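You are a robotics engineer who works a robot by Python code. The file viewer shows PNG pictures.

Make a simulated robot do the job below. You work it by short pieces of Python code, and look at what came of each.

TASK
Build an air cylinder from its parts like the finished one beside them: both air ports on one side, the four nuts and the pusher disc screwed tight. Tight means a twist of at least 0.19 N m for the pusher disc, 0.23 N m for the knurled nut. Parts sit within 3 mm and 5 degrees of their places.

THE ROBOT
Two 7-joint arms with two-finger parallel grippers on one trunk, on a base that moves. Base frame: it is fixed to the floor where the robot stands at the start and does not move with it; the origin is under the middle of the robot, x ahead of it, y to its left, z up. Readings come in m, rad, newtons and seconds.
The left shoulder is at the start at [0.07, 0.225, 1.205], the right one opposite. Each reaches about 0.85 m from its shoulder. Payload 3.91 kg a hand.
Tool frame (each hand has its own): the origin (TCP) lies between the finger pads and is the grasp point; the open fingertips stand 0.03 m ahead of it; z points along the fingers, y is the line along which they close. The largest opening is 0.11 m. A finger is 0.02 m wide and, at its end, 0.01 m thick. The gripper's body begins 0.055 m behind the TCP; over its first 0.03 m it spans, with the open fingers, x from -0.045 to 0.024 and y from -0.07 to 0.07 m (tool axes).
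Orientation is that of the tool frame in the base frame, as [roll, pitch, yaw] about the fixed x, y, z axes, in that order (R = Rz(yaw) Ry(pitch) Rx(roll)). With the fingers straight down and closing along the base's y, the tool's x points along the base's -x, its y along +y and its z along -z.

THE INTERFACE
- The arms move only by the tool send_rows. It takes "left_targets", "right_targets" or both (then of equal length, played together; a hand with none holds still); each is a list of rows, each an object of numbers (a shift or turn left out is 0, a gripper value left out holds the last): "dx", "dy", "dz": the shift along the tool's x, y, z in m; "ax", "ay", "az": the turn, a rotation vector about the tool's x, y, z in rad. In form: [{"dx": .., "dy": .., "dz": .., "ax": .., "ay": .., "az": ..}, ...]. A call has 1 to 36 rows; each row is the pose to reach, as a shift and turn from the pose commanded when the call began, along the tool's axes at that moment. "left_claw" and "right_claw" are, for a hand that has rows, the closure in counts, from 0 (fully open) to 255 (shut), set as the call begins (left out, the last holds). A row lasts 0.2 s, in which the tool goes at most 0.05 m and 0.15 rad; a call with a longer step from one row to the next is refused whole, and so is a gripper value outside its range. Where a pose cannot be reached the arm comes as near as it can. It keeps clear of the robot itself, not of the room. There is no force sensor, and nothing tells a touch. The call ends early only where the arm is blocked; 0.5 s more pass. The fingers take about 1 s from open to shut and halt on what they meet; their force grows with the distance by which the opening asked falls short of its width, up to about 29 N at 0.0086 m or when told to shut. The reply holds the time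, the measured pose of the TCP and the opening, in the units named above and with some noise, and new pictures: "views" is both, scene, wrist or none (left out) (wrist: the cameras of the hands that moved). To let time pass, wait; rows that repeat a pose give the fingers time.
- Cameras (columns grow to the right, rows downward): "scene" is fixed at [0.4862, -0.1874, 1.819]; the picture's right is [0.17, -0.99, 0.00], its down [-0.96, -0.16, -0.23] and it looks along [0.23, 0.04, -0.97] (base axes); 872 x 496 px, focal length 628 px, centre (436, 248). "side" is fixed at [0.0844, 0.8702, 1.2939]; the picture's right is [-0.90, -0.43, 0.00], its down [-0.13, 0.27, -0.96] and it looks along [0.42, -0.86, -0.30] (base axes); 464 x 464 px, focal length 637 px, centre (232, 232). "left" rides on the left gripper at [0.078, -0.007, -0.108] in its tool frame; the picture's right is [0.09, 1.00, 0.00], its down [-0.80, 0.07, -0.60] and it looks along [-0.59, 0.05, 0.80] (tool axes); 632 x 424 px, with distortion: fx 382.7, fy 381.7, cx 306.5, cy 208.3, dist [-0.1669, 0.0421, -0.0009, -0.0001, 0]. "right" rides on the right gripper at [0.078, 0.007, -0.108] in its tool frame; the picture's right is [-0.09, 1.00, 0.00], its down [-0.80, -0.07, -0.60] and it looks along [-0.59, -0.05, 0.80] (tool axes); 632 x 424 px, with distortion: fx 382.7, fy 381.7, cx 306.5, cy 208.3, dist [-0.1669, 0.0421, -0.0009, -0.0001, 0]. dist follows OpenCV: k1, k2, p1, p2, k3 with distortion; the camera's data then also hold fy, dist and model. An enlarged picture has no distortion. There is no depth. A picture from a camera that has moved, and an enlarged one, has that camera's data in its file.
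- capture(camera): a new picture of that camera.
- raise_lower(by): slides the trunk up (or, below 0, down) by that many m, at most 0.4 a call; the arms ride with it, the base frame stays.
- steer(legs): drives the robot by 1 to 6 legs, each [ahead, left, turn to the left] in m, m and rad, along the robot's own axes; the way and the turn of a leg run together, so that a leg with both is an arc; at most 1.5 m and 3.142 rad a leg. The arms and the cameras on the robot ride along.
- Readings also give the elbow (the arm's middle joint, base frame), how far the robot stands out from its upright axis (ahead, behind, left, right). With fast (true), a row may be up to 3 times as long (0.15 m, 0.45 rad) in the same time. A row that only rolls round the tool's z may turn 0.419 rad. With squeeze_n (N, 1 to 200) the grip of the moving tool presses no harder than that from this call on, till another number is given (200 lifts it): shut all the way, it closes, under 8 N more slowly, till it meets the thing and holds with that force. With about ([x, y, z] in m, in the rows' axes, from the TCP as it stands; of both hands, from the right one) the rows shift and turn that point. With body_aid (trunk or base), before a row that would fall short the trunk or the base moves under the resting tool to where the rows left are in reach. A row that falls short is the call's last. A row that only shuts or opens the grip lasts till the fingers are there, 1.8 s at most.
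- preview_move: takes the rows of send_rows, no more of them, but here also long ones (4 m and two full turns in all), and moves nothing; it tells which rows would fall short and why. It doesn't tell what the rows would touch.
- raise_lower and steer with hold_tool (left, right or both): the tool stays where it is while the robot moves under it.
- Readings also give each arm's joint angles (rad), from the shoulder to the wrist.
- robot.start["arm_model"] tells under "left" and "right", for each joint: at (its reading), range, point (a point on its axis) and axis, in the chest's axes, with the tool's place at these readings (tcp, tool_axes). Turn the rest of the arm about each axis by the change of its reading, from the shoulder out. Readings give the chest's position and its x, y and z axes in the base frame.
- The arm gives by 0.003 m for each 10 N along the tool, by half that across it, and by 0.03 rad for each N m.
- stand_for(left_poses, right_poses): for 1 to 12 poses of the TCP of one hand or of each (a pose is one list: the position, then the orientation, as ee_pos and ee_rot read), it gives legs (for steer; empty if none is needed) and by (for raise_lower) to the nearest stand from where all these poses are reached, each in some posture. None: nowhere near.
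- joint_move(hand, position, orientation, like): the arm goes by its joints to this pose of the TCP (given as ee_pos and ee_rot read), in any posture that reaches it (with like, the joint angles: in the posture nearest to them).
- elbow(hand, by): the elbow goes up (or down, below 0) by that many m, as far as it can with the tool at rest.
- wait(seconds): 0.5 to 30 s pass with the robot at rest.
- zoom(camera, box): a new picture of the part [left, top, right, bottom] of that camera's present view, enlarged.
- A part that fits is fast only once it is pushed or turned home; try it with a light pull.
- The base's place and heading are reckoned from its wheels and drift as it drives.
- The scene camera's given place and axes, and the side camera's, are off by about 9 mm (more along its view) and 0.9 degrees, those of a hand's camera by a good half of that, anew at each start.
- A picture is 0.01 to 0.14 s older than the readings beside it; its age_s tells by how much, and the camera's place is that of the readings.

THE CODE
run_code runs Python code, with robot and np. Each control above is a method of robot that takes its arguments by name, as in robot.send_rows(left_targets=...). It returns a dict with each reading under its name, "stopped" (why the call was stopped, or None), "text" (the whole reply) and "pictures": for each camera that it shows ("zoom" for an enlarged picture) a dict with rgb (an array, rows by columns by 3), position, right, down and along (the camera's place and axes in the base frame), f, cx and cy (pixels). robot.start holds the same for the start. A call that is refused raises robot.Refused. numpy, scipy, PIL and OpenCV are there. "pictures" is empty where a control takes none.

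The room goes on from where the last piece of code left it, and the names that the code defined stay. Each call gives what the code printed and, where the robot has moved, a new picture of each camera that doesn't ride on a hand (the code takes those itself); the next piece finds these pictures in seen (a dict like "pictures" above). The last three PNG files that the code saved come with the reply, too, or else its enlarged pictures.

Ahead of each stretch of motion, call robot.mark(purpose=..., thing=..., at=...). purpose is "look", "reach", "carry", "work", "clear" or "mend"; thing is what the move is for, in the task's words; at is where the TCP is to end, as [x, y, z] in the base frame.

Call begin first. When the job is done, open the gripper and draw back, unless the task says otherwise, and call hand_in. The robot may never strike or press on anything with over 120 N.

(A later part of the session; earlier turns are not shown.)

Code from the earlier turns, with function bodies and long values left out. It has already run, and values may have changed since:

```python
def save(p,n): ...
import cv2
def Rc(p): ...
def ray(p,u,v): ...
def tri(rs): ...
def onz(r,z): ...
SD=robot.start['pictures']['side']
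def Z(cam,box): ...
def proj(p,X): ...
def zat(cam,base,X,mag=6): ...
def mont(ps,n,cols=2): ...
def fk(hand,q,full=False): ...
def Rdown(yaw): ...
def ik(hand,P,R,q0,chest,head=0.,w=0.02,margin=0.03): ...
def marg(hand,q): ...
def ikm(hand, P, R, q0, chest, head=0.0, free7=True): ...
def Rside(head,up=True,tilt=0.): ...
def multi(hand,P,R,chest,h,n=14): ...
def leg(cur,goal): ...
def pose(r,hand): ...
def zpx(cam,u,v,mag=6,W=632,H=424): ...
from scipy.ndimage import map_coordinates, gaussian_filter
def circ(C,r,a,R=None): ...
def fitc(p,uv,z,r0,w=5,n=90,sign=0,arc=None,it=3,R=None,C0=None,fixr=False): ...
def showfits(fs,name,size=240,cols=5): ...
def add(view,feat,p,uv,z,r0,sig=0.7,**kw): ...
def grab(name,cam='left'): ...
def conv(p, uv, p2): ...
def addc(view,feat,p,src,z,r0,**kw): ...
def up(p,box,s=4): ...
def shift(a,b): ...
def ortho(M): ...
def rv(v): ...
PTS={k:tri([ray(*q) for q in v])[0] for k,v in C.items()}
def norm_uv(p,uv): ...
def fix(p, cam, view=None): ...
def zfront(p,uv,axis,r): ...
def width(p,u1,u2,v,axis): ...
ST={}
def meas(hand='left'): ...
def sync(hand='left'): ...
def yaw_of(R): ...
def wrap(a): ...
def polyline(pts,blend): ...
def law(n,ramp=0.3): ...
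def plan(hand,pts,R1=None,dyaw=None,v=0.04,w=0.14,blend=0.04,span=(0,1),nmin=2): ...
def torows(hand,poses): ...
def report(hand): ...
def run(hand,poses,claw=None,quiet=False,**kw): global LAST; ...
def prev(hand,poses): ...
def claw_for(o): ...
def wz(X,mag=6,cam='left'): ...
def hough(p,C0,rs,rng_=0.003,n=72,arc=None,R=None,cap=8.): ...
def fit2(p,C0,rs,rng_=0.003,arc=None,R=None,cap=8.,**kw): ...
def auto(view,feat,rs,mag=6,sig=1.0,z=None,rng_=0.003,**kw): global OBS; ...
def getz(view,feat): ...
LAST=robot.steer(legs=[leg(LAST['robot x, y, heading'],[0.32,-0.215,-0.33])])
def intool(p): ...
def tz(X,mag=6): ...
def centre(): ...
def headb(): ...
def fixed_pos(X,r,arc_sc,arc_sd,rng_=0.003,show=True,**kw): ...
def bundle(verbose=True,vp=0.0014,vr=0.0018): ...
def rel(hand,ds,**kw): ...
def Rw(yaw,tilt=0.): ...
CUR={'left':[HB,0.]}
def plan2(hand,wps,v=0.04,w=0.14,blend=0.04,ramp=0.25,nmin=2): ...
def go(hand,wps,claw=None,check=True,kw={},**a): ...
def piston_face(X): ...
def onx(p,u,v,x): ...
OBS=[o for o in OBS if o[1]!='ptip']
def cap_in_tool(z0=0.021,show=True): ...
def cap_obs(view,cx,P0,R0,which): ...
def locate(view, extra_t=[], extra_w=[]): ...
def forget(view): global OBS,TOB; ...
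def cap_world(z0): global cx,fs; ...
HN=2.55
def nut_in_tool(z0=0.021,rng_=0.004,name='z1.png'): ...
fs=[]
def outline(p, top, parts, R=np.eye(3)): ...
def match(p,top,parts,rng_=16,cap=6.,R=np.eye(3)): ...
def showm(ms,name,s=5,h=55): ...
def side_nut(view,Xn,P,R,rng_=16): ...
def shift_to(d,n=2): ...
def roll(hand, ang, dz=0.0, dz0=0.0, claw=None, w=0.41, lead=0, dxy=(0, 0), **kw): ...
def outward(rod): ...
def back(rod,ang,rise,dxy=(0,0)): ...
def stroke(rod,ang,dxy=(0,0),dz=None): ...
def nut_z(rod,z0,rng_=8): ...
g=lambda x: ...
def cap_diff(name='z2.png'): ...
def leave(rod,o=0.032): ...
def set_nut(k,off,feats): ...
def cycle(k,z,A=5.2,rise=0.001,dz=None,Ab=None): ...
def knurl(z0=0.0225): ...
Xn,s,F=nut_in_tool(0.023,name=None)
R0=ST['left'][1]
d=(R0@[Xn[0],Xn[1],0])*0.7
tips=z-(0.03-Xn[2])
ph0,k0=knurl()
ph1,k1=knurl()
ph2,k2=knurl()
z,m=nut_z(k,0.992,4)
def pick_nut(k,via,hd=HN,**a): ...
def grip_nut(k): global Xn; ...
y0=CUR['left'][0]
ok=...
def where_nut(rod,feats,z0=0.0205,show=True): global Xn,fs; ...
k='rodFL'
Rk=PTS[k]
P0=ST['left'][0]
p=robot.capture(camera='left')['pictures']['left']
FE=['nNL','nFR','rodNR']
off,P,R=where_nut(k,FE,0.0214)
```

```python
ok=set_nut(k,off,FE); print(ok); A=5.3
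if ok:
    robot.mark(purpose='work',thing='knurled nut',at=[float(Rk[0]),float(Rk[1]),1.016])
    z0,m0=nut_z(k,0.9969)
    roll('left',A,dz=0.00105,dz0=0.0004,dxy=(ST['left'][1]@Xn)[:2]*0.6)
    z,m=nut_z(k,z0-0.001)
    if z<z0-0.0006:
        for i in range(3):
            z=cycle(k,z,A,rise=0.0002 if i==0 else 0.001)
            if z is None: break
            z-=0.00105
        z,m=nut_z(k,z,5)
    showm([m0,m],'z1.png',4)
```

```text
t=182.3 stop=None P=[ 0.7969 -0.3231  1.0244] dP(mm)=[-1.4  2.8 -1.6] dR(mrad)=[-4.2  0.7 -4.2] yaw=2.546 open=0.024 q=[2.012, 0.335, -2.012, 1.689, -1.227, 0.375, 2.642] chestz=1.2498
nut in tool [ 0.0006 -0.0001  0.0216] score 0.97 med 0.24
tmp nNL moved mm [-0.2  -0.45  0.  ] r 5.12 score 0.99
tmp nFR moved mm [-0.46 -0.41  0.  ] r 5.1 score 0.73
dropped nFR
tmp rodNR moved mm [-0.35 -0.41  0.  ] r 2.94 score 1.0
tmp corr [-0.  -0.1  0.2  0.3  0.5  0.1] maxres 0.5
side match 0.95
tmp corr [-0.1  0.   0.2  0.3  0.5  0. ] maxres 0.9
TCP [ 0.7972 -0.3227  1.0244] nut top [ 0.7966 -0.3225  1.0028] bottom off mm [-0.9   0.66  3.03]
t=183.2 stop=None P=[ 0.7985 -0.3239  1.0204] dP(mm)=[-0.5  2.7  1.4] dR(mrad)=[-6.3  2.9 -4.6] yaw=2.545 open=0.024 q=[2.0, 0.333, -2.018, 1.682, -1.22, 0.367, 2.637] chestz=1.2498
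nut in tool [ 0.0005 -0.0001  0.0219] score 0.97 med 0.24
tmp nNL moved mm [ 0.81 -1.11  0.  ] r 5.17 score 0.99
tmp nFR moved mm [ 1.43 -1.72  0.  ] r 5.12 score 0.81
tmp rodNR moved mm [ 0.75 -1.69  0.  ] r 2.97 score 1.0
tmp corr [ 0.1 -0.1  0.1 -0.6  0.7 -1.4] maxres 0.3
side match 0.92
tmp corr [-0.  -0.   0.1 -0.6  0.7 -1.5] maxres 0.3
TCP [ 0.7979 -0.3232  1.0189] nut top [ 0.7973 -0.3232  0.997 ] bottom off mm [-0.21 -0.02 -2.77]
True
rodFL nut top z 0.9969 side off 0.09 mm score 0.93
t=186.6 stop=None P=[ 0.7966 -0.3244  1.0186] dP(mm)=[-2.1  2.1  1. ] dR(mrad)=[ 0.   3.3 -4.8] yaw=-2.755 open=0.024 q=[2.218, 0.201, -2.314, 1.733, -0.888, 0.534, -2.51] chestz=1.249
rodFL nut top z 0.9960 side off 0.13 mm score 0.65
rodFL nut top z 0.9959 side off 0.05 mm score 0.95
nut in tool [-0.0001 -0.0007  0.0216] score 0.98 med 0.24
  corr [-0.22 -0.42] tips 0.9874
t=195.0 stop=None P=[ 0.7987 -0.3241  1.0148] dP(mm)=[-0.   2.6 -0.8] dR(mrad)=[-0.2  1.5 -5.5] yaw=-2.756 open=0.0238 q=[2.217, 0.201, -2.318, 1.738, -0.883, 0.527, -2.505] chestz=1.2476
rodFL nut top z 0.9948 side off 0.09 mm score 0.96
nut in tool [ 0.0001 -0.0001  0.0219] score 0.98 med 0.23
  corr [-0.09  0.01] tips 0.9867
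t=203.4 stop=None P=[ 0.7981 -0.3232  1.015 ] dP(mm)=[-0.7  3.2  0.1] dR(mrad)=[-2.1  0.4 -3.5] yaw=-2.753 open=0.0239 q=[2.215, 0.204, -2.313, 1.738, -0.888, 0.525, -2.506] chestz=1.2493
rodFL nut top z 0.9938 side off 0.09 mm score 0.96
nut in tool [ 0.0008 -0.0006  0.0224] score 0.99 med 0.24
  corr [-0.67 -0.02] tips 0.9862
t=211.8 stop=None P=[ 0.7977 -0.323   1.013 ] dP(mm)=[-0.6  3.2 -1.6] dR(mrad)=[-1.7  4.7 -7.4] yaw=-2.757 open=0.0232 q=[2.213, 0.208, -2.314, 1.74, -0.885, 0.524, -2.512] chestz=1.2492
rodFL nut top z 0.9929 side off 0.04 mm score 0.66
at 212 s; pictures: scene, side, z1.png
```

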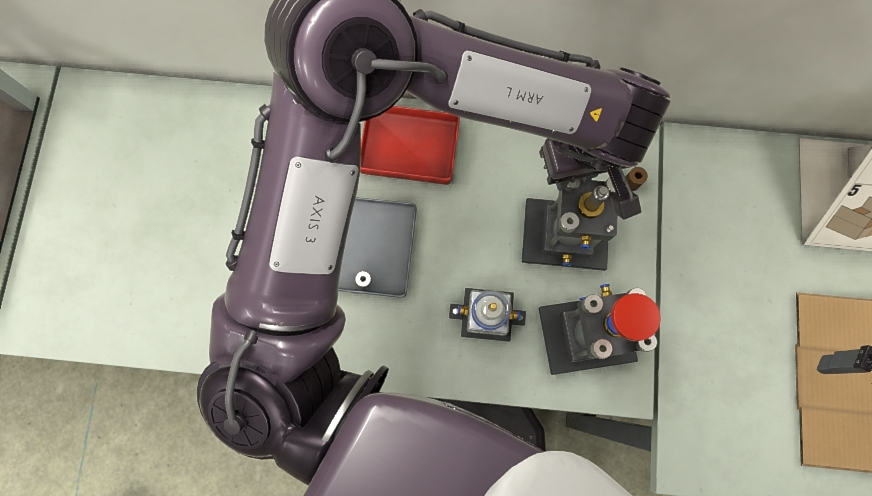

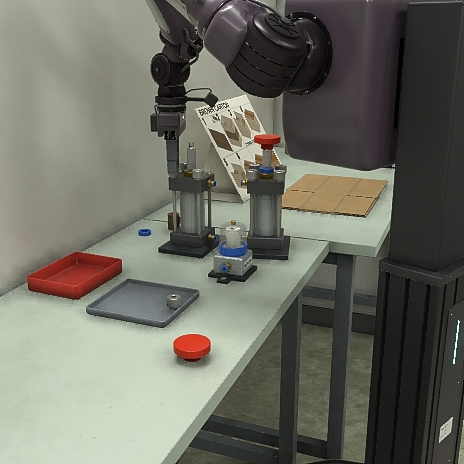

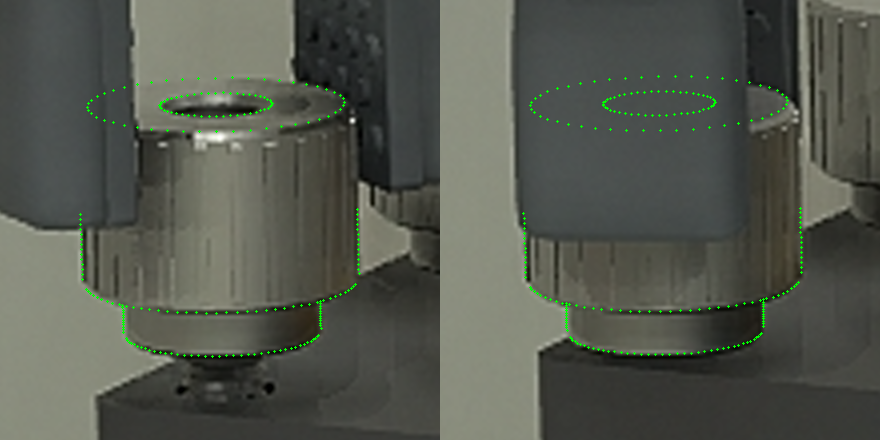

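```python
z=cycle(k,z,4.0,Ab=5.3); z,m=nut_z(k,0.992,5); cap_diff()
ch=LAST['chest position']; hh=LAST['robot x, y, heading'][2]
for zz in(0,0.03,0.06):
    for P in([0.6377,-0.0411,0.8486],[0.6377,-0.0411,0.875],[0.66,-0.08,0.91]):
        q,ep,er=ik('left',P,Rdown(HN),np.array([1.68,1.44,-2.2,2.32,-1.16,-0.33,2.1]),np.array(ch)+[0,0,zz],hh,w=0.005); print(zz,P,np.round(q,2),round(ep,4))
N=PTS['nutD']; P0=ST['left'][0]; y0=CUR['left'][0]; print(y0)
via=[(P0+[0,0,0.025],y0,0),([0.80,-0.27,1.05],y0+0.9,0),([0.70,-0.13,0.94],y0+3.2,0)]
ps,_=plan2('left',via+[([N[0]+0.01,N[1]-0.02,0.895],HN,0),([N[0],N[1]+0.002,0.868],HN,0),([N[0],N[1]+0.002,0.848],HN,0)],w=0.33); prev('left',ps)
```

```text
rodFL nut top z 0.9927 side off 0.09 mm score 0.96
nut in tool [-0.0005  0.0001  0.0232] score 0.98 med 0.25
  corr [ 0.32 -0.1 ] tips 0.9858
t=219.8 stop=None P=[ 0.7973 -0.3232  1.015 ] dP(mm)=[-1.6  2.9  0.2] dR(mrad)=[-3.1 -0.4 -7.2] yaw=-1.457 open=0.0237 q=[2.187, 0.223, -2.283, 1.73, -0.929, 0.506, -1.232] chestz=1.2496
rodFL nut top z 0.9920 side off 0.14 mm score 0.94
cap edges lower by mm: {'FLbottom': np.float64(0.13), 'NLbottom': np.float64(-0.08), 'NRbottom': np.float64(-0.05)}
0 [0.6377, -0.0411, 0.8486] [ 1.59  1.39 -2.27  2.39 -1.06 -0.47  2.19] 0.0
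0 [0.6377, -0.0411, 0.875] [ 1.65  1.44 -2.23  2.45 -1.17 -0.42  2.24] 0.0
0 [0.66, -0.08, 0.91] [ 1.75  1.24 -2.13  2.45 -1.27 -0.26  2.47] 0.0
0.03 [0.6377, -0.0411, 0.8486] [ 1.5   1.33 -2.3   2.31 -0.94 -0.51  2.13] 0.0
0.03 [0.6377, -0.0411, 0.875] [ 1.58  1.38 -2.27  2.38 -1.05 -0.48  2.18] 0.0
0.03 [0.66, -0.08, 0.91] [ 1.66  1.21 -2.17  2.39 -1.18 -0.34  2.41] 0.0
0.06 [0.6377, -0.0411, 0.8486] [ 1.41  1.26 -2.31  2.23 -0.82 -0.53  2.08] 0.0
0.06 [0.6377, -0.0411, 0.875] [ 1.49  1.32 -2.3   2.3  -0.93 -0.52  2.12] 0.0
0.06 [0.66, -0.08, 0.91] [ 1.58  1.18 -2.2   2.32 -1.09 -0.4   2.36] 0.0
-1.4500000000000002
17 rows: every row is in reach
at 220 s; pictures: scene, side, z2.png
```

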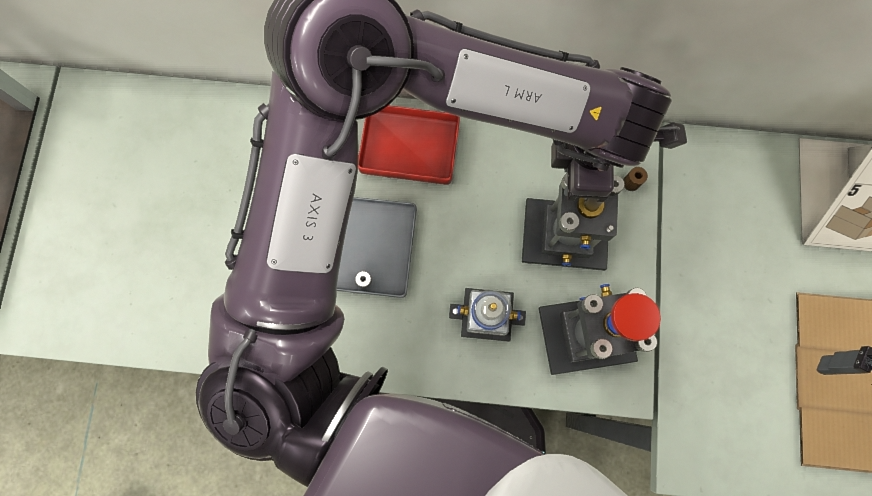

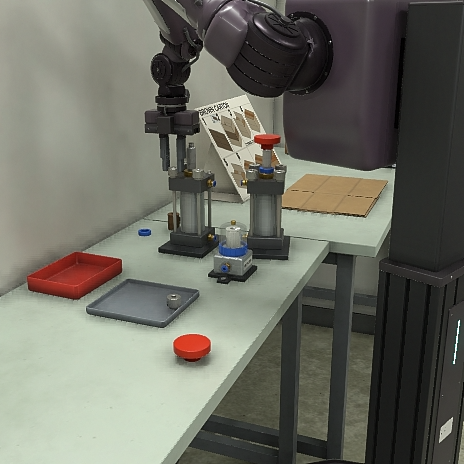

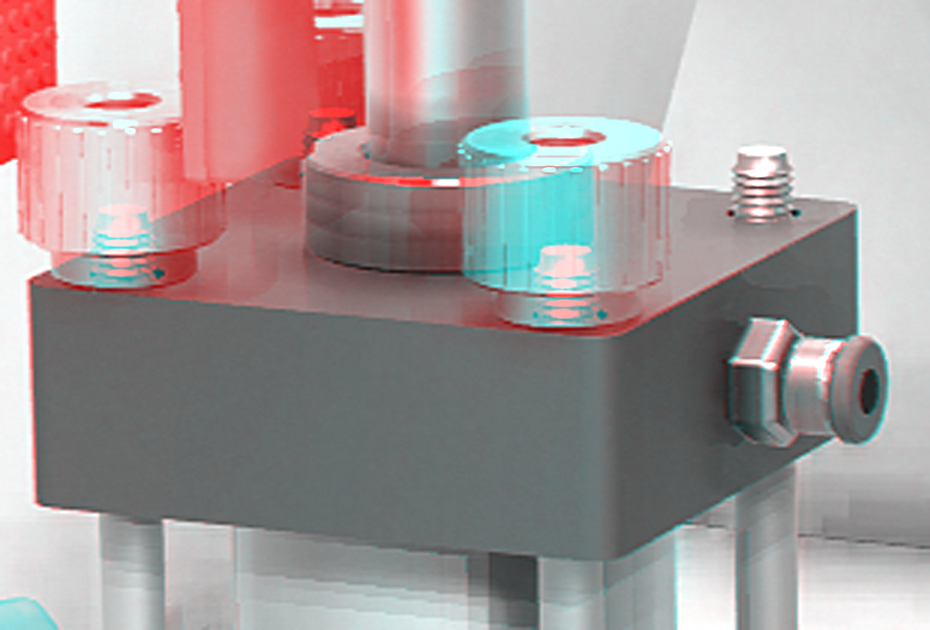

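```python
leave('rodFL',0.0287); P0=ST['left'][0]
robot.mark(purpose='reach',thing='knurled nut',at=[float(N[0]),float(N[1]),0.849])
via=[(P0+[0,0,0.025],y0,0),([0.80,-0.27,1.05],y0+0.9,0),([0.70,-0.13,0.94],y0+3.2,0)]
ok=go('left',via+[([N[0]+0.012,N[1]-0.02,0.895],HN,0),([N[0]+0.001,N[1]+0.003,0.871],HN,0)],w=0.3,v=0.035,blend=[0.012,0.05,0.05,0.02],kw=dict(fast=True))
if ok: ok=grip_nut('nutD')
print(ok)
```

```text
t=225.3 stop=None P=[ 0.64   -0.0368  0.8685] dP(mm)=[ 1.3  1.3 -2.5] dR(mrad)=[-3.9  1.3 -3.3] yaw=2.547 open=0.0284 q=[1.754, 1.457, -2.33, 2.445, -1.152, -0.419, 2.203] chestz=1.2435
nut in tool [ 0.003  -0.0033  0.0423] score 0.95 med 0.24
t=226.8 stop=None P=[ 0.6357 -0.0392  0.8487] dP(mm)=[ 1.4 -0.1 -1. ] dR(mrad)=[-4.2  0.9 -4.6] yaw=2.545 open=0.0403 q=[1.682, 1.407, -2.356, 2.409, -1.059, -0.469, 2.18] chestz=1.2435
nut in tool [0.0001 0.0013 0.022 ] score 0.97 med 0.25
t=227.7 stop=None P=[ 0.6361 -0.0383  0.8483] dP(mm)=[ 1.3  0.  -0.9] dR(mrad)=[-4.4  2.2 -5.4] yaw=2.545 open=0.0241 q=[1.682, 1.412, -2.356, 2.407, -1.061, -0.468, 2.175] chestz=1.2435
nut in tool [-0.     -0.0002  0.0218] score 0.94 med 0.24
True
at 228 s; pictures: scene, side, z1.png
```

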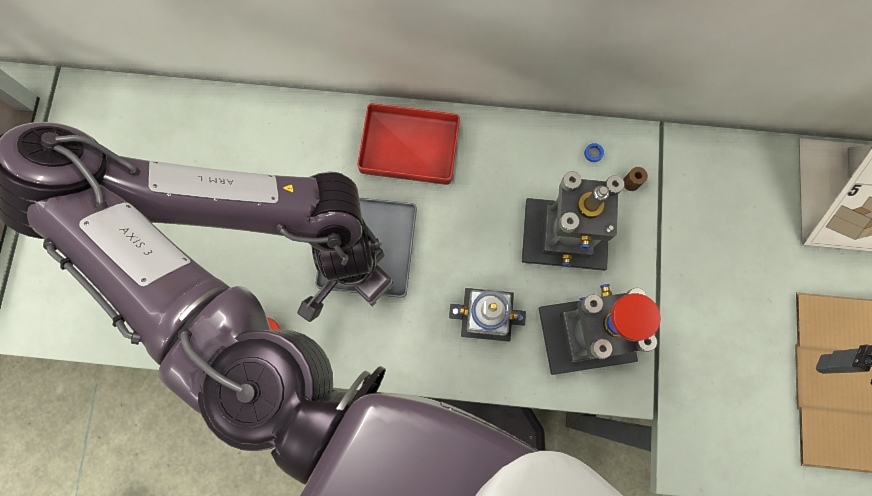

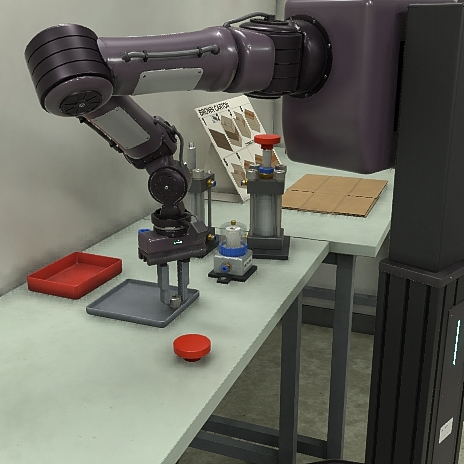

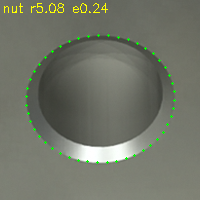

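```python
PTS['nFL']=np.r_[PTS['rodFL'][:2],0.9920]
k='rodNR'; Rk=PTS[k]; P0=ST['left'][0]
robot.mark(purpose='carry',thing='knurled nut',at=[float(Rk[0]),float(Rk[1]),1.018])
go('left',[(P0+[0.004,-0.006,0.03],HN,0),([0.70,-0.15,0.95],HN,0),([0.715,-0.27,1.058],HN,0),([0.718,-0.385,1.058],HN,0),([Rk[0]-0.003,Rk[1]-0.007,1.048],HN,0),([Rk[0]-0.002,Rk[1]-0.006,1.03],HN,0)],blend=[0.02,0.05,0.04,0.02,0.008])
p=robot.capture(camera='left')['pictures']['left']; save(p,'l.png')
FE=['nNL','nFR','nFL']
off,P,R=where_nut(k,FE,0.0218)
showfits(fs,'z2.png',size=200,cols=3)
```

```text
t=231.8 stop=None P=[ 0.7369 -0.3893  1.0295] dP(mm)=[-3.3  3.1 -0.5] dR(mrad)=[-3.3  1.3 -4.3] yaw=2.546 open=0.0241 q=[2.047, 0.124, -1.965, 1.663, -1.192, 0.436, 2.843] chestz=1.2433
nut in tool [-0.0002 -0.0001  0.0221] score 1.0 med 0.25
tmp nNL moved mm [-1.98 -0.85  0.  ] r 5.1 score 0.99
tmp nFR moved mm [3.02 3.18 0.  ] r 7.43 score 0.24
dropped nFR
tmp nFL moved mm [-2.31 -0.87  0.  ] r 5.09 score 0.95
tmp corr [ 0.  -0.  -0.   1.5  0.7  0.8] maxres 0.1
side match 0.95
tmp corr [ 0.1 -0.1 -0.1  1.8  0.8  0.4] maxres 0.3
TCP [ 0.7387 -0.3886  1.0299] nut top [ 0.7387 -0.3889  1.0078] bottom off mm [-3.52 -2.54  7.97]
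at 232 s; pictures: scene, side, l.png, z1.png, z2.png
```

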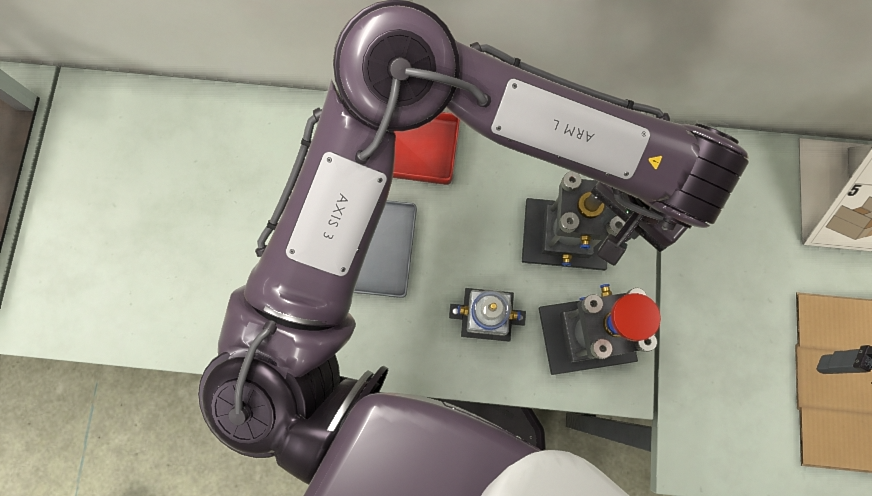

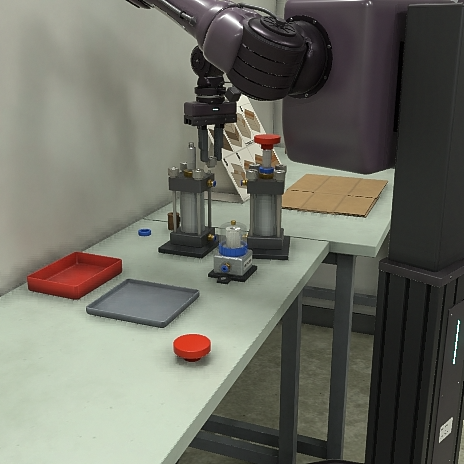

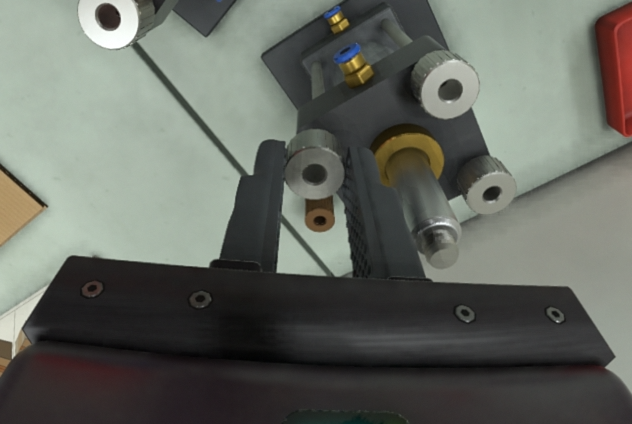

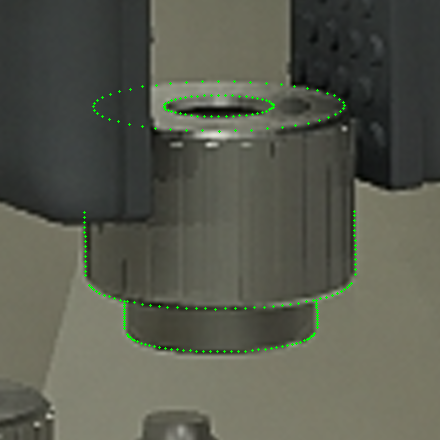

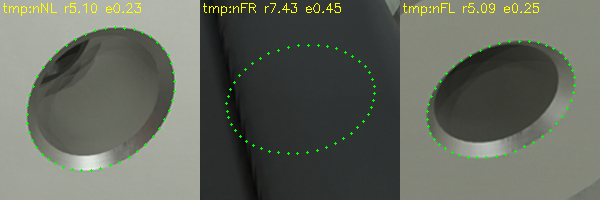

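```python
FE=['nNL','nFL']
ok=set_nut(k,off,FE); print(ok); A=5.5
if ok:
    robot.mark(purpose='work',thing='knurled nut',at=[float(Rk[0]),float(Rk[1]),1.016])
    z0,m0=nut_z(k,0.9969)
    roll('left',A,dz=0.0011,dz0=0.0004,dxy=(ST['left'][1]@Xn)[:2]*0.6)
    z,m=nut_z(k,z0-0.001)
    if z<z0-0.0006:
        for i in range(3):
            z=cycle(k,z,A,rise=0.0 if i==0 else 0.001)
            if z is None: break
            z-=0.0011
        z,m=nut_z(k,z,5)
    showm([m0,m],'z1.png',4)
```

```text
t=232.9 stop=None P=[ 0.7402 -0.3882  1.0233] dP(mm)=[-3.5  1.6 -1.8] dR(mrad)=[-2.6  0.7 -5. ] yaw=2.545 open=0.0241 q=[2.037, 0.129, -1.974, 1.662, -1.187, 0.426, 2.834] chestz=1.2433
nut in tool [-0.0001 -0.0002  0.022 ] score 1.0 med 0.24
tmp nNL moved mm [-1.7 -1.7  0. ] r 5.08 score 0.99
tmp nFL moved mm [-2.3  -1.72  0.  ] r 5.07 score 0.94
tmp corr [ 0.1 -0.1 -0.   1.1  1.5  1.3] maxres 0.1
side match 0.94
tmp corr [ 0.1 -0.1 -0.   1.2  1.5  1.1] maxres 0.3
TCP [ 0.7415 -0.3867  1.0243] nut top [ 0.7415 -0.387   1.0023] bottom off mm [-0.75 -0.62  2.45]
t=233.7 stop=None P=[ 0.7402 -0.3864  1.0203] dP(mm)=[-4.2  2.9  1.7] dR(mrad)=[-4.6  1.  -7.3] yaw=2.543 open=0.0241 q=[2.026, 0.133, -1.979, 1.663, -1.18, 0.415, 2.833] chestz=1.2434
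nut in tool [-0.0002 -0.0001  0.0222] score 1.0 med 0.24
tmp nNL moved mm [-1.16 -0.26  0.  ] r 5.16 score 0.99
tmp nFL moved mm [-0.75 -0.32  0.  ] r 5.15 score 0.94
tmp corr [-0.   0.   0.1  1.3  0.4 -0.5] maxres 0.4
side match 0.93
tmp corr [ 0.  -0.1  0.1  1.8  0.5 -1.1] maxres 0.4
TCP [ 0.742  -0.3859  1.0192] nut top [ 0.742  -0.3862  0.9969] bottom off mm [-0.22  0.07 -2.89]
True
rodNR nut top z 0.9970 side off 0.28 mm score 0.94
t=237.3 stop=None P=[ 0.7407 -0.3877  1.0175] dP(mm)=[-3.8  1.8  0.4] dR(mrad)=[-8.4  4.3  1.1] yaw=-2.949 open=0.0241 q=[2.325, -0.035, -2.34, 1.744, -0.661, 0.62, -2.409] chestz=1.2435
rodNR nut top z 0.9958 side off 0.32 mm score 0.65
rodNR nut top z 0.9959 side off 0.05 mm score 0.96
nut in tool [ 0.0004 -0.0005  0.0201] score 0.99 med 0.03
  corr [-0.44 -0.12] tips 0.986
t=246.5 stop=None P=[ 0.7414 -0.3867  1.0134] dP(mm)=[-2.4  3.1 -2.4] dR(mrad)=[-4.9  3.5 -5.4] yaw=-2.955 open=0.0235 q=[2.3, -0.028, -2.321, 1.735, -0.7, 0.606, -2.431] chestz=1.245
rodNR nut top z 0.9948 side off 0.05 mm score 0.93
nut in tool [-0.0011 -0.0014  0.0211] score 1.0 med 0.24
  corr [ 0.1  -1.21] tips 0.9859
t=254.9 stop=None P=[ 0.741  -0.3864  1.0139] dP(mm)=[-2.8  4.8 -1.8] dR(mrad)=[ 0.5  4.2 -1. ] yaw=-2.951 open=0.0241 q=[2.307, -0.042, -2.334, 1.731, -0.682, 0.614, -2.419] chestz=1.2445
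rodNR nut top z 0.9937 side off 0.14 mm score 0.96
nut in tool [0.0016 0.0008 0.0224] score 0.98 med 0.24
  corr [-0.61  1.11] tips 0.9862
t=263.3 stop=None P=[ 0.7418 -0.3876  1.0145] dP(mm)=[-1.1  2.7 -0.8] dR(mrad)=[-6.6 -1.  -2.1] yaw=-2.952 open=0.0237 q=[2.327, -0.047, -2.347, 1.745, -0.649, 0.613, -2.4] chestz=1.2442
rodNR nut top z 0.9926 side off 0.19 mm score 0.65
at 263 s; pictures: scene, side, z1.png
```

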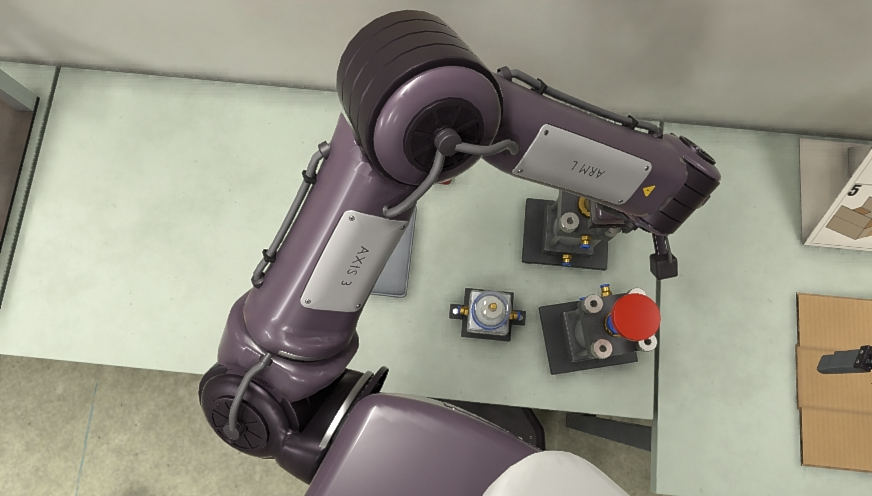

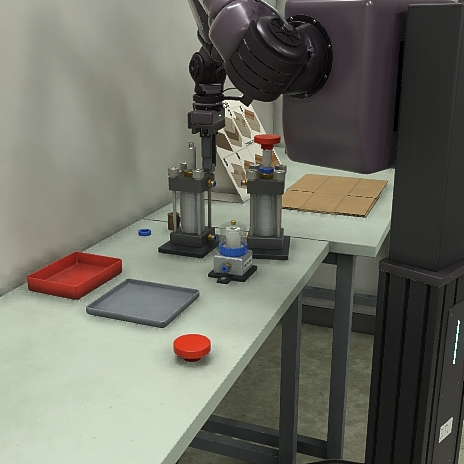

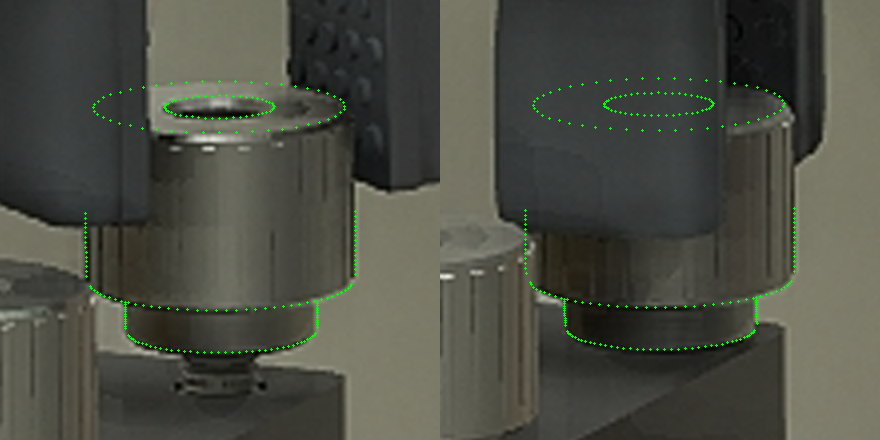

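```python
def regrip(k,z):
    Xn,s,F=nut_in_tool(0.023,name=None)
    R0=ST['left'][1]; d=(R0@[Xn[0],Xn[1],0])*0.6; tips=z-(0.03-Xn[2]); d[2]=-np.clip(tips-0.9850,-0.002,0.002)*0.7; print('  corr',np.round(d*1000,2),'tips',round(tips,4)); return d
def dph(a,b): return (b-a+7.5)%15-7.5
back(k,5.5,0.0008); d=regrip(k,0.9926); ph0,k0=knurl(); ims=[k0]
roll('left',3.5,dz=0.0006,dz0=-d[2],claw=255,lead=3,dxy=d[:2]); ph1,k1=knurl(); ims.append(k1); print('slip',dph(ph0,ph1))
for i in range(3):
    roll('left',0.654,w=0.25); ph2,k2=knurl(); ims.append(k2); s=dph(ph1,ph2); print('slip',s); ph1=ph2
    if abs(s)>2.5: break
mont(ims,'z1.png',3); cap_diff(); z,m=nut_z(k,0.9917,4)
```

```text
nut in tool [-0.0012  0.0005  0.0228] score 1.0 med 0.24
  corr [ 0.75 -0.14 -0.31] tips 0.9854
nut in tool [-0.0012  0.0005  0.0229] score 1.0 med 0.23
  knurl phase 1.7 deg (of 15), strength 0.45
t=271.5 stop=None P=[ 0.7403 -0.3864  1.0143] dP(mm)=[-3.1  4.3 -0.9] dR(mrad)=[1.5 2.4 1.6] yaw=-0.948 open=0.0235 q=[2.292, -0.026, -2.311, 1.73, -0.721, 0.607, -0.433] chestz=1.2452
nut in tool [ 0.0011 -0.0001  0.0224] score 0.89 med 0.25
  knurl phase -1.4 deg (of 15), strength 0.50
slip -3.0461383928843526
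t=272.6 stop=None P=[ 0.7413 -0.3874  1.0142] dP(mm)=[-2.1  3.3 -1.1] dR(mrad)=[-0.8  3.1  3.9] yaw=-1.600 open=0.0235 q=[2.285, -0.023, -2.304, 1.726, -0.731, 0.602, -1.093] chestz=1.2453
nut in tool [ 0.0006 -0.0001  0.0225] score 1.0 med 0.24
  knurl phase -3.9 deg (of 15), strength 0.52
slip -2.499330361789932
t=273.8 stop=None P=[ 0.7403 -0.3881  1.0144] dP(mm)=[-3.1  2.6 -0.8] dR(mrad)=[ 0.3  1.8 -3.1] yaw=-2.261 open=0.0241 q=[2.297, -0.035, -2.318, 1.728, -0.707, 0.607, -1.738] chestz=1.2457
nut in tool [-0.0003 -0.0001  0.0227] score 1.0 med 0.24
  knurl phase -4.6 deg (of 15), strength 0.48
slip -0.7565873178724232
t=274.9 stop=None P=[ 0.741  -0.3874  1.0151] dP(mm)=[-2.4  3.3 -0.1] dR(mrad)=[-4.   2.6 -0.8] yaw=-2.913 open=0.0241 q=[2.32, -0.042, -2.34, 1.74, -0.665, 0.614, -2.37] chestz=1.2432
nut in tool [ 0.0001 -0.0001  0.0229] score 1.0 med 0.25
  knurl phase -5.4 deg (of 15), strength 0.36
slip -0.7414550502564072
cap edges lower by mm: {'FLbottom': np.float64(0.01), 'NLbottom': np.float64(0.02), 'NRbottom': np.float64(-0.05)}
rodNR nut top z 0.9921 side off 0.05 mm score 0.65
at 275 s; pictures: scene, side, z1.png, z2.png
```

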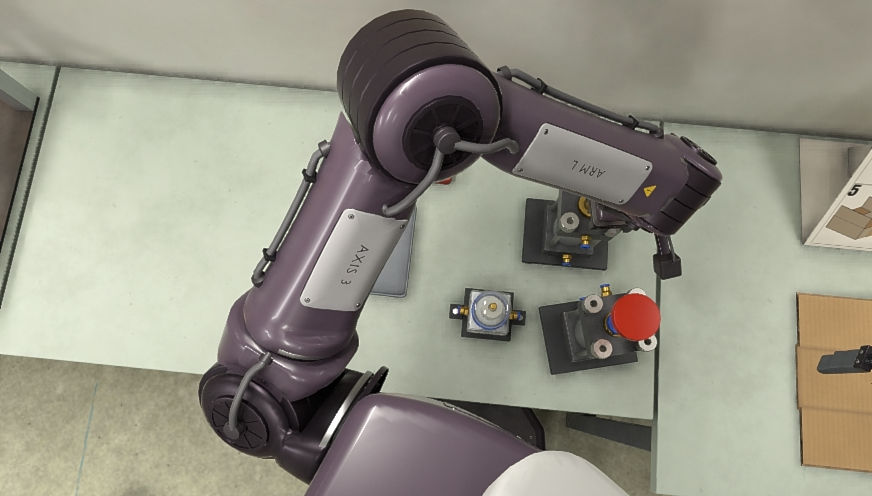

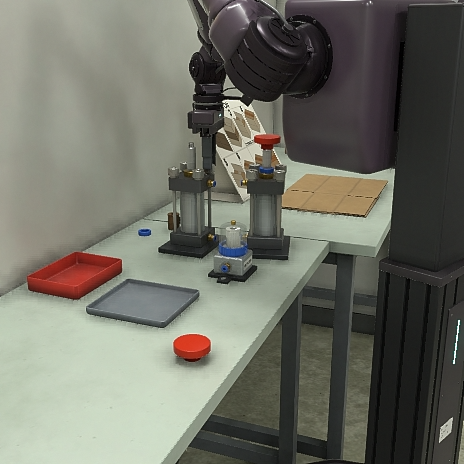

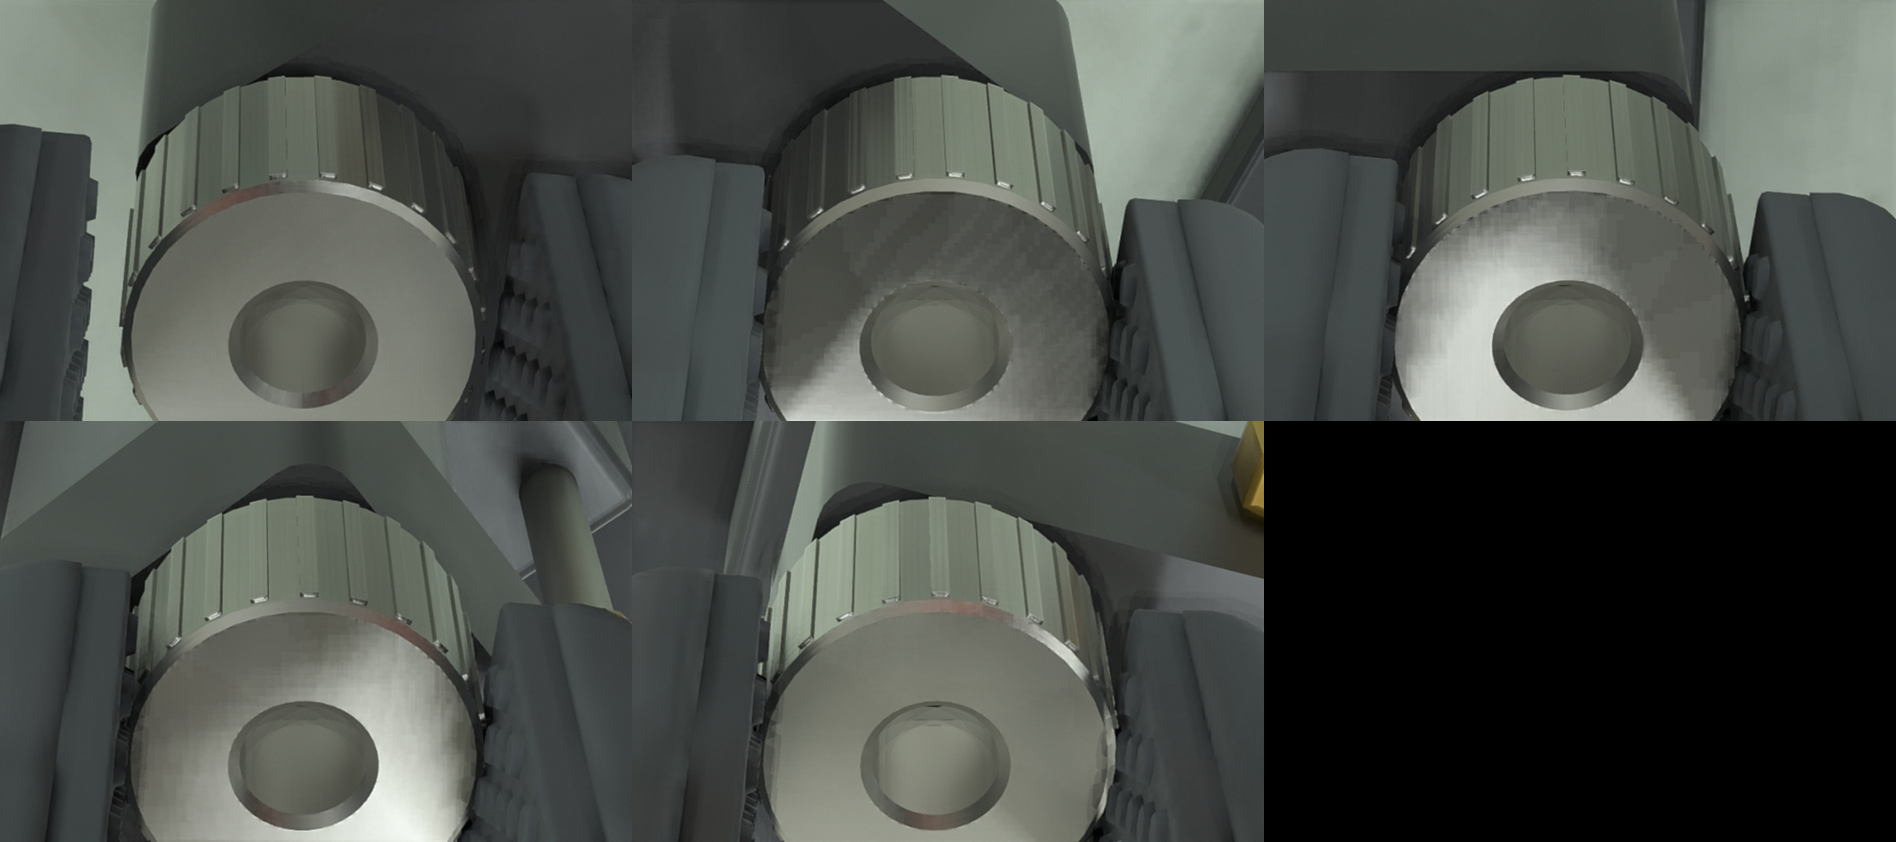

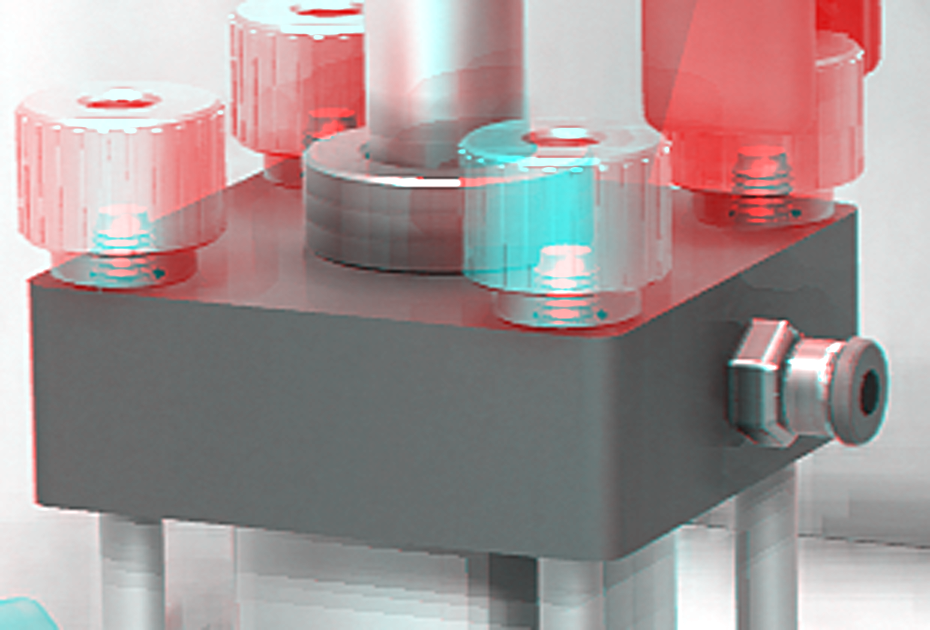

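```python
def world_phase(rod,z=0.992):
    X=np.r_[PTS[rod][:2],z]; return fix(zat('side',fix(SD,'side'),X),'side')
s0=world_phase(k)
roll('left',0.11,w=0.07); ph2,k2=knurl(); print('slip',dph(ph1,ph2)); ph1=ph2
s1=world_phase(k)
mont([ims[-1],k2],'z1.png',2); mont([up(s0,(190,215,280,300),6),up(s1,(190,215,280,300),6)],'z2.png',2)
print(LAST['left_ee_rot'],yaw_of(ST['left'][1]))
```

```text
t=275.5 stop=None P=[ 0.7411 -0.388   1.0135] dP(mm)=[-2.3  2.7 -1.7] dR(mrad)=[0.5 3.7 0.6] yaw=-3.021 open=0.0236 q=[2.33, -0.058, -2.356, 1.738, -0.639, 0.627, -2.464] chestz=1.2444
nut in tool [-0.0006 -0.0001  0.0227] score 1.0 med 0.01
  knurl phase 3.2 deg (of 15), strength 0.43
slip -6.456269276757162
[3.14, -0.003, -3.023] -3.0220000000000002
at 276 s; pictures: scene, side, z1.png, z2.png
```

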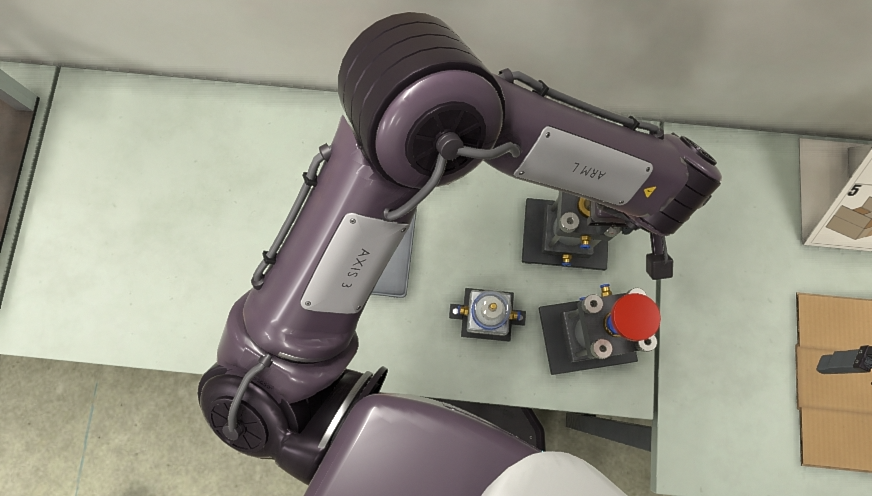

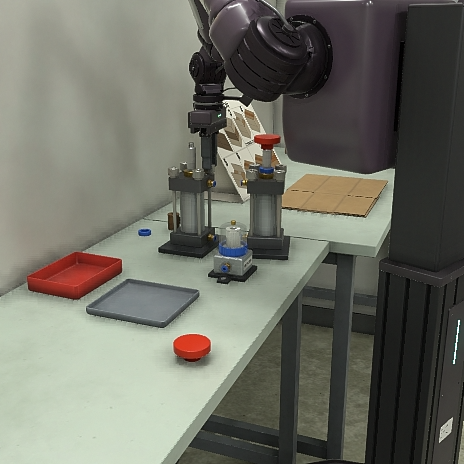

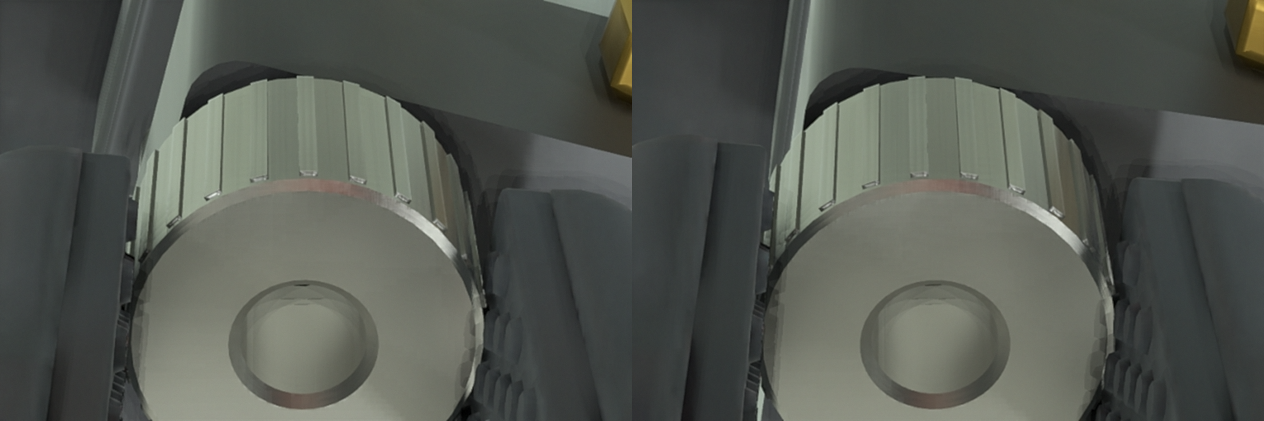

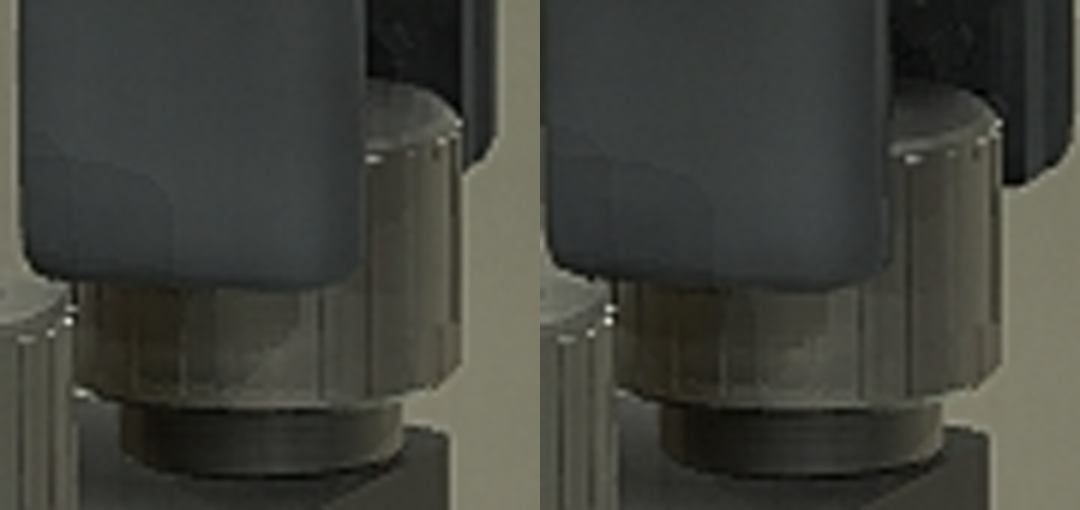

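```python
def goto_nut(k0,k1,hd1,sgn):
    C0=PTS['ptip'][:2]; leave(k0,0.0287); P0=ST['left'][0]; y0=CUR['left'][0]
    a0=np.arctan2(*(PTS[k0][:2]-C0)[::-1]); a1=np.arctan2(*(PTS[k1][:2]-C0)[::-1]); da=(sgn*(a1-a0))%(2*np.pi)*sgn; n=4 if abs(da)>2 else 2
    robot.mark(purpose='reach',thing='knurled nut',at=[float(PTS[k1][0]),float(PTS[k1][1]),1.015])
    w=[(np.r_[P0[:2],1.033],y0,0)]
    for i in range(1,n+1):
        u=(i-0.5)/n; a=a0+da*u; w.append((np.r_[C0+0.058*np.array([np.cos(a),np.sin(a)]),1.036],y0+(hd1-y0)*i/(n+0.4),0))
    w.append((np.r_[PTS[k1][:2]+0.001*outward(k1),1.030],hd1,0))
    return go('left',w,w=0.33,v=0.025,blend=[0.008]+[0.02]*n,kw=dict(fast=True))
def tighten(k,ang):
    Xn,s,F=nut_in_tool(0.038,0.006,name=None)
    if s<0.8: print('nut not found'); return
    P0,R0=ST['left']; d=R0@(Xn-[0,0,0.0228])
    run('left',[(P0+d*np.array([a,a,b]),R0) for a,b in((0.7,0.1),(1,0.4),(1,0.8),(1,1))],claw=claw_for(0.034),quiet=True)
    robot.mark(purpose='work',thing='knurled nut',at=[float(PTS[k][0]),float(PTS[k][1]),1.015])
    d=regrip(k,0.992); ph0,k0=knurl(); ims=[k0]
    roll('left',ang,dz=0.0001,dz0=-d[2],claw=255,lead=4,dxy=d[:2],w=0.3); ph1,k1=knurl(); ims.append(k1); print('phase change',dph(ph0,ph1),'if the nut had stood still',dph(0,-np.degrees(ang)))
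    roll('left',0.11,w=0.07); ph2,k2=knurl(); ims.append(k2); s=dph(ph1,ph2); print('SLIP in the 6.3 deg twist',s)
    mont([dict(rgb=cv2.resize(i['rgb'],None,fx=.6,fy=.6)) for i in ims],'z1.png',3); nut_z(k,0.992,4); return s
if goto_nut('rodNR','rodFL',0.86,+1): tighten('rodFL',2.0)
cap_diff()
```

```text
t=279.8 stop=None P=[ 0.7978 -0.3217  1.03  ] dP(mm)=[-0.3  0.8  0. ] dR(mrad)=[-2.  -4.6 -4.9] yaw=0.855 open=0.0285 q=[2.012, 0.34, -1.983, 1.681, -1.265, 0.377, 0.935] chestz=1.2451
nut in tool [-0.0008 -0.0006  0.0387] score 1.0 med 0.24
nut in tool [0.001  0.0016 0.0234] score 1.0 med 0.23
  corr [ 1.12 -0.15 -0.28] tips 0.9854
nut in tool [0.001  0.0016 0.0234] score 1.0 med 0.24
  knurl phase -2.7 deg (of 15), strength 0.31
t=283.9 stop=None P=[ 0.7969 -0.3236  1.0138] dP(mm)=[-1.4 -0.7 -0. ] dR(mrad)=[-2.   2.3  1.1] yaw=-1.139 open=0.024 q=[2.183, 0.232, -2.258, 1.73, -0.958, 0.506, -0.923] chestz=1.2452
nut in tool [ 0.0008 -0.0001  0.0224] score 0.97 med 0.23
  knurl phase 6.2 deg (of 15), strength 0.30
phase change -6.168520178356101 if the nut had stood still 5.408440973835354
t=284.7 stop=None P=[ 0.7976 -0.3238  1.014 ] dP(mm)=[-0.6 -0.9  0.2] dR(mrad)=[-2.9 -0.8  5.5] yaw=-1.244 open=0.0234 q=[2.192, 0.223, -2.272, 1.731, -0.939, 0.511, -1.021] chestz=1.2452
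nut in tool [ 0.0004 -0.0001  0.0222] score 1.0 med 0.24
  knurl phase 0.0 deg (of 15), strength 0.33
SLIP in the 6.3 deg twist -6.11647202773132
rodFL nut top z 0.9919 side off 0.14 mm score 0.96
cap edges lower by mm: {'FLbottom': np.float64(0.1), 'NLbottom': np.float64(0.12), 'NRbottom': np.float64(-0.06)}
at 285 s; pictures: scene, side, z1.png, z2.png
```

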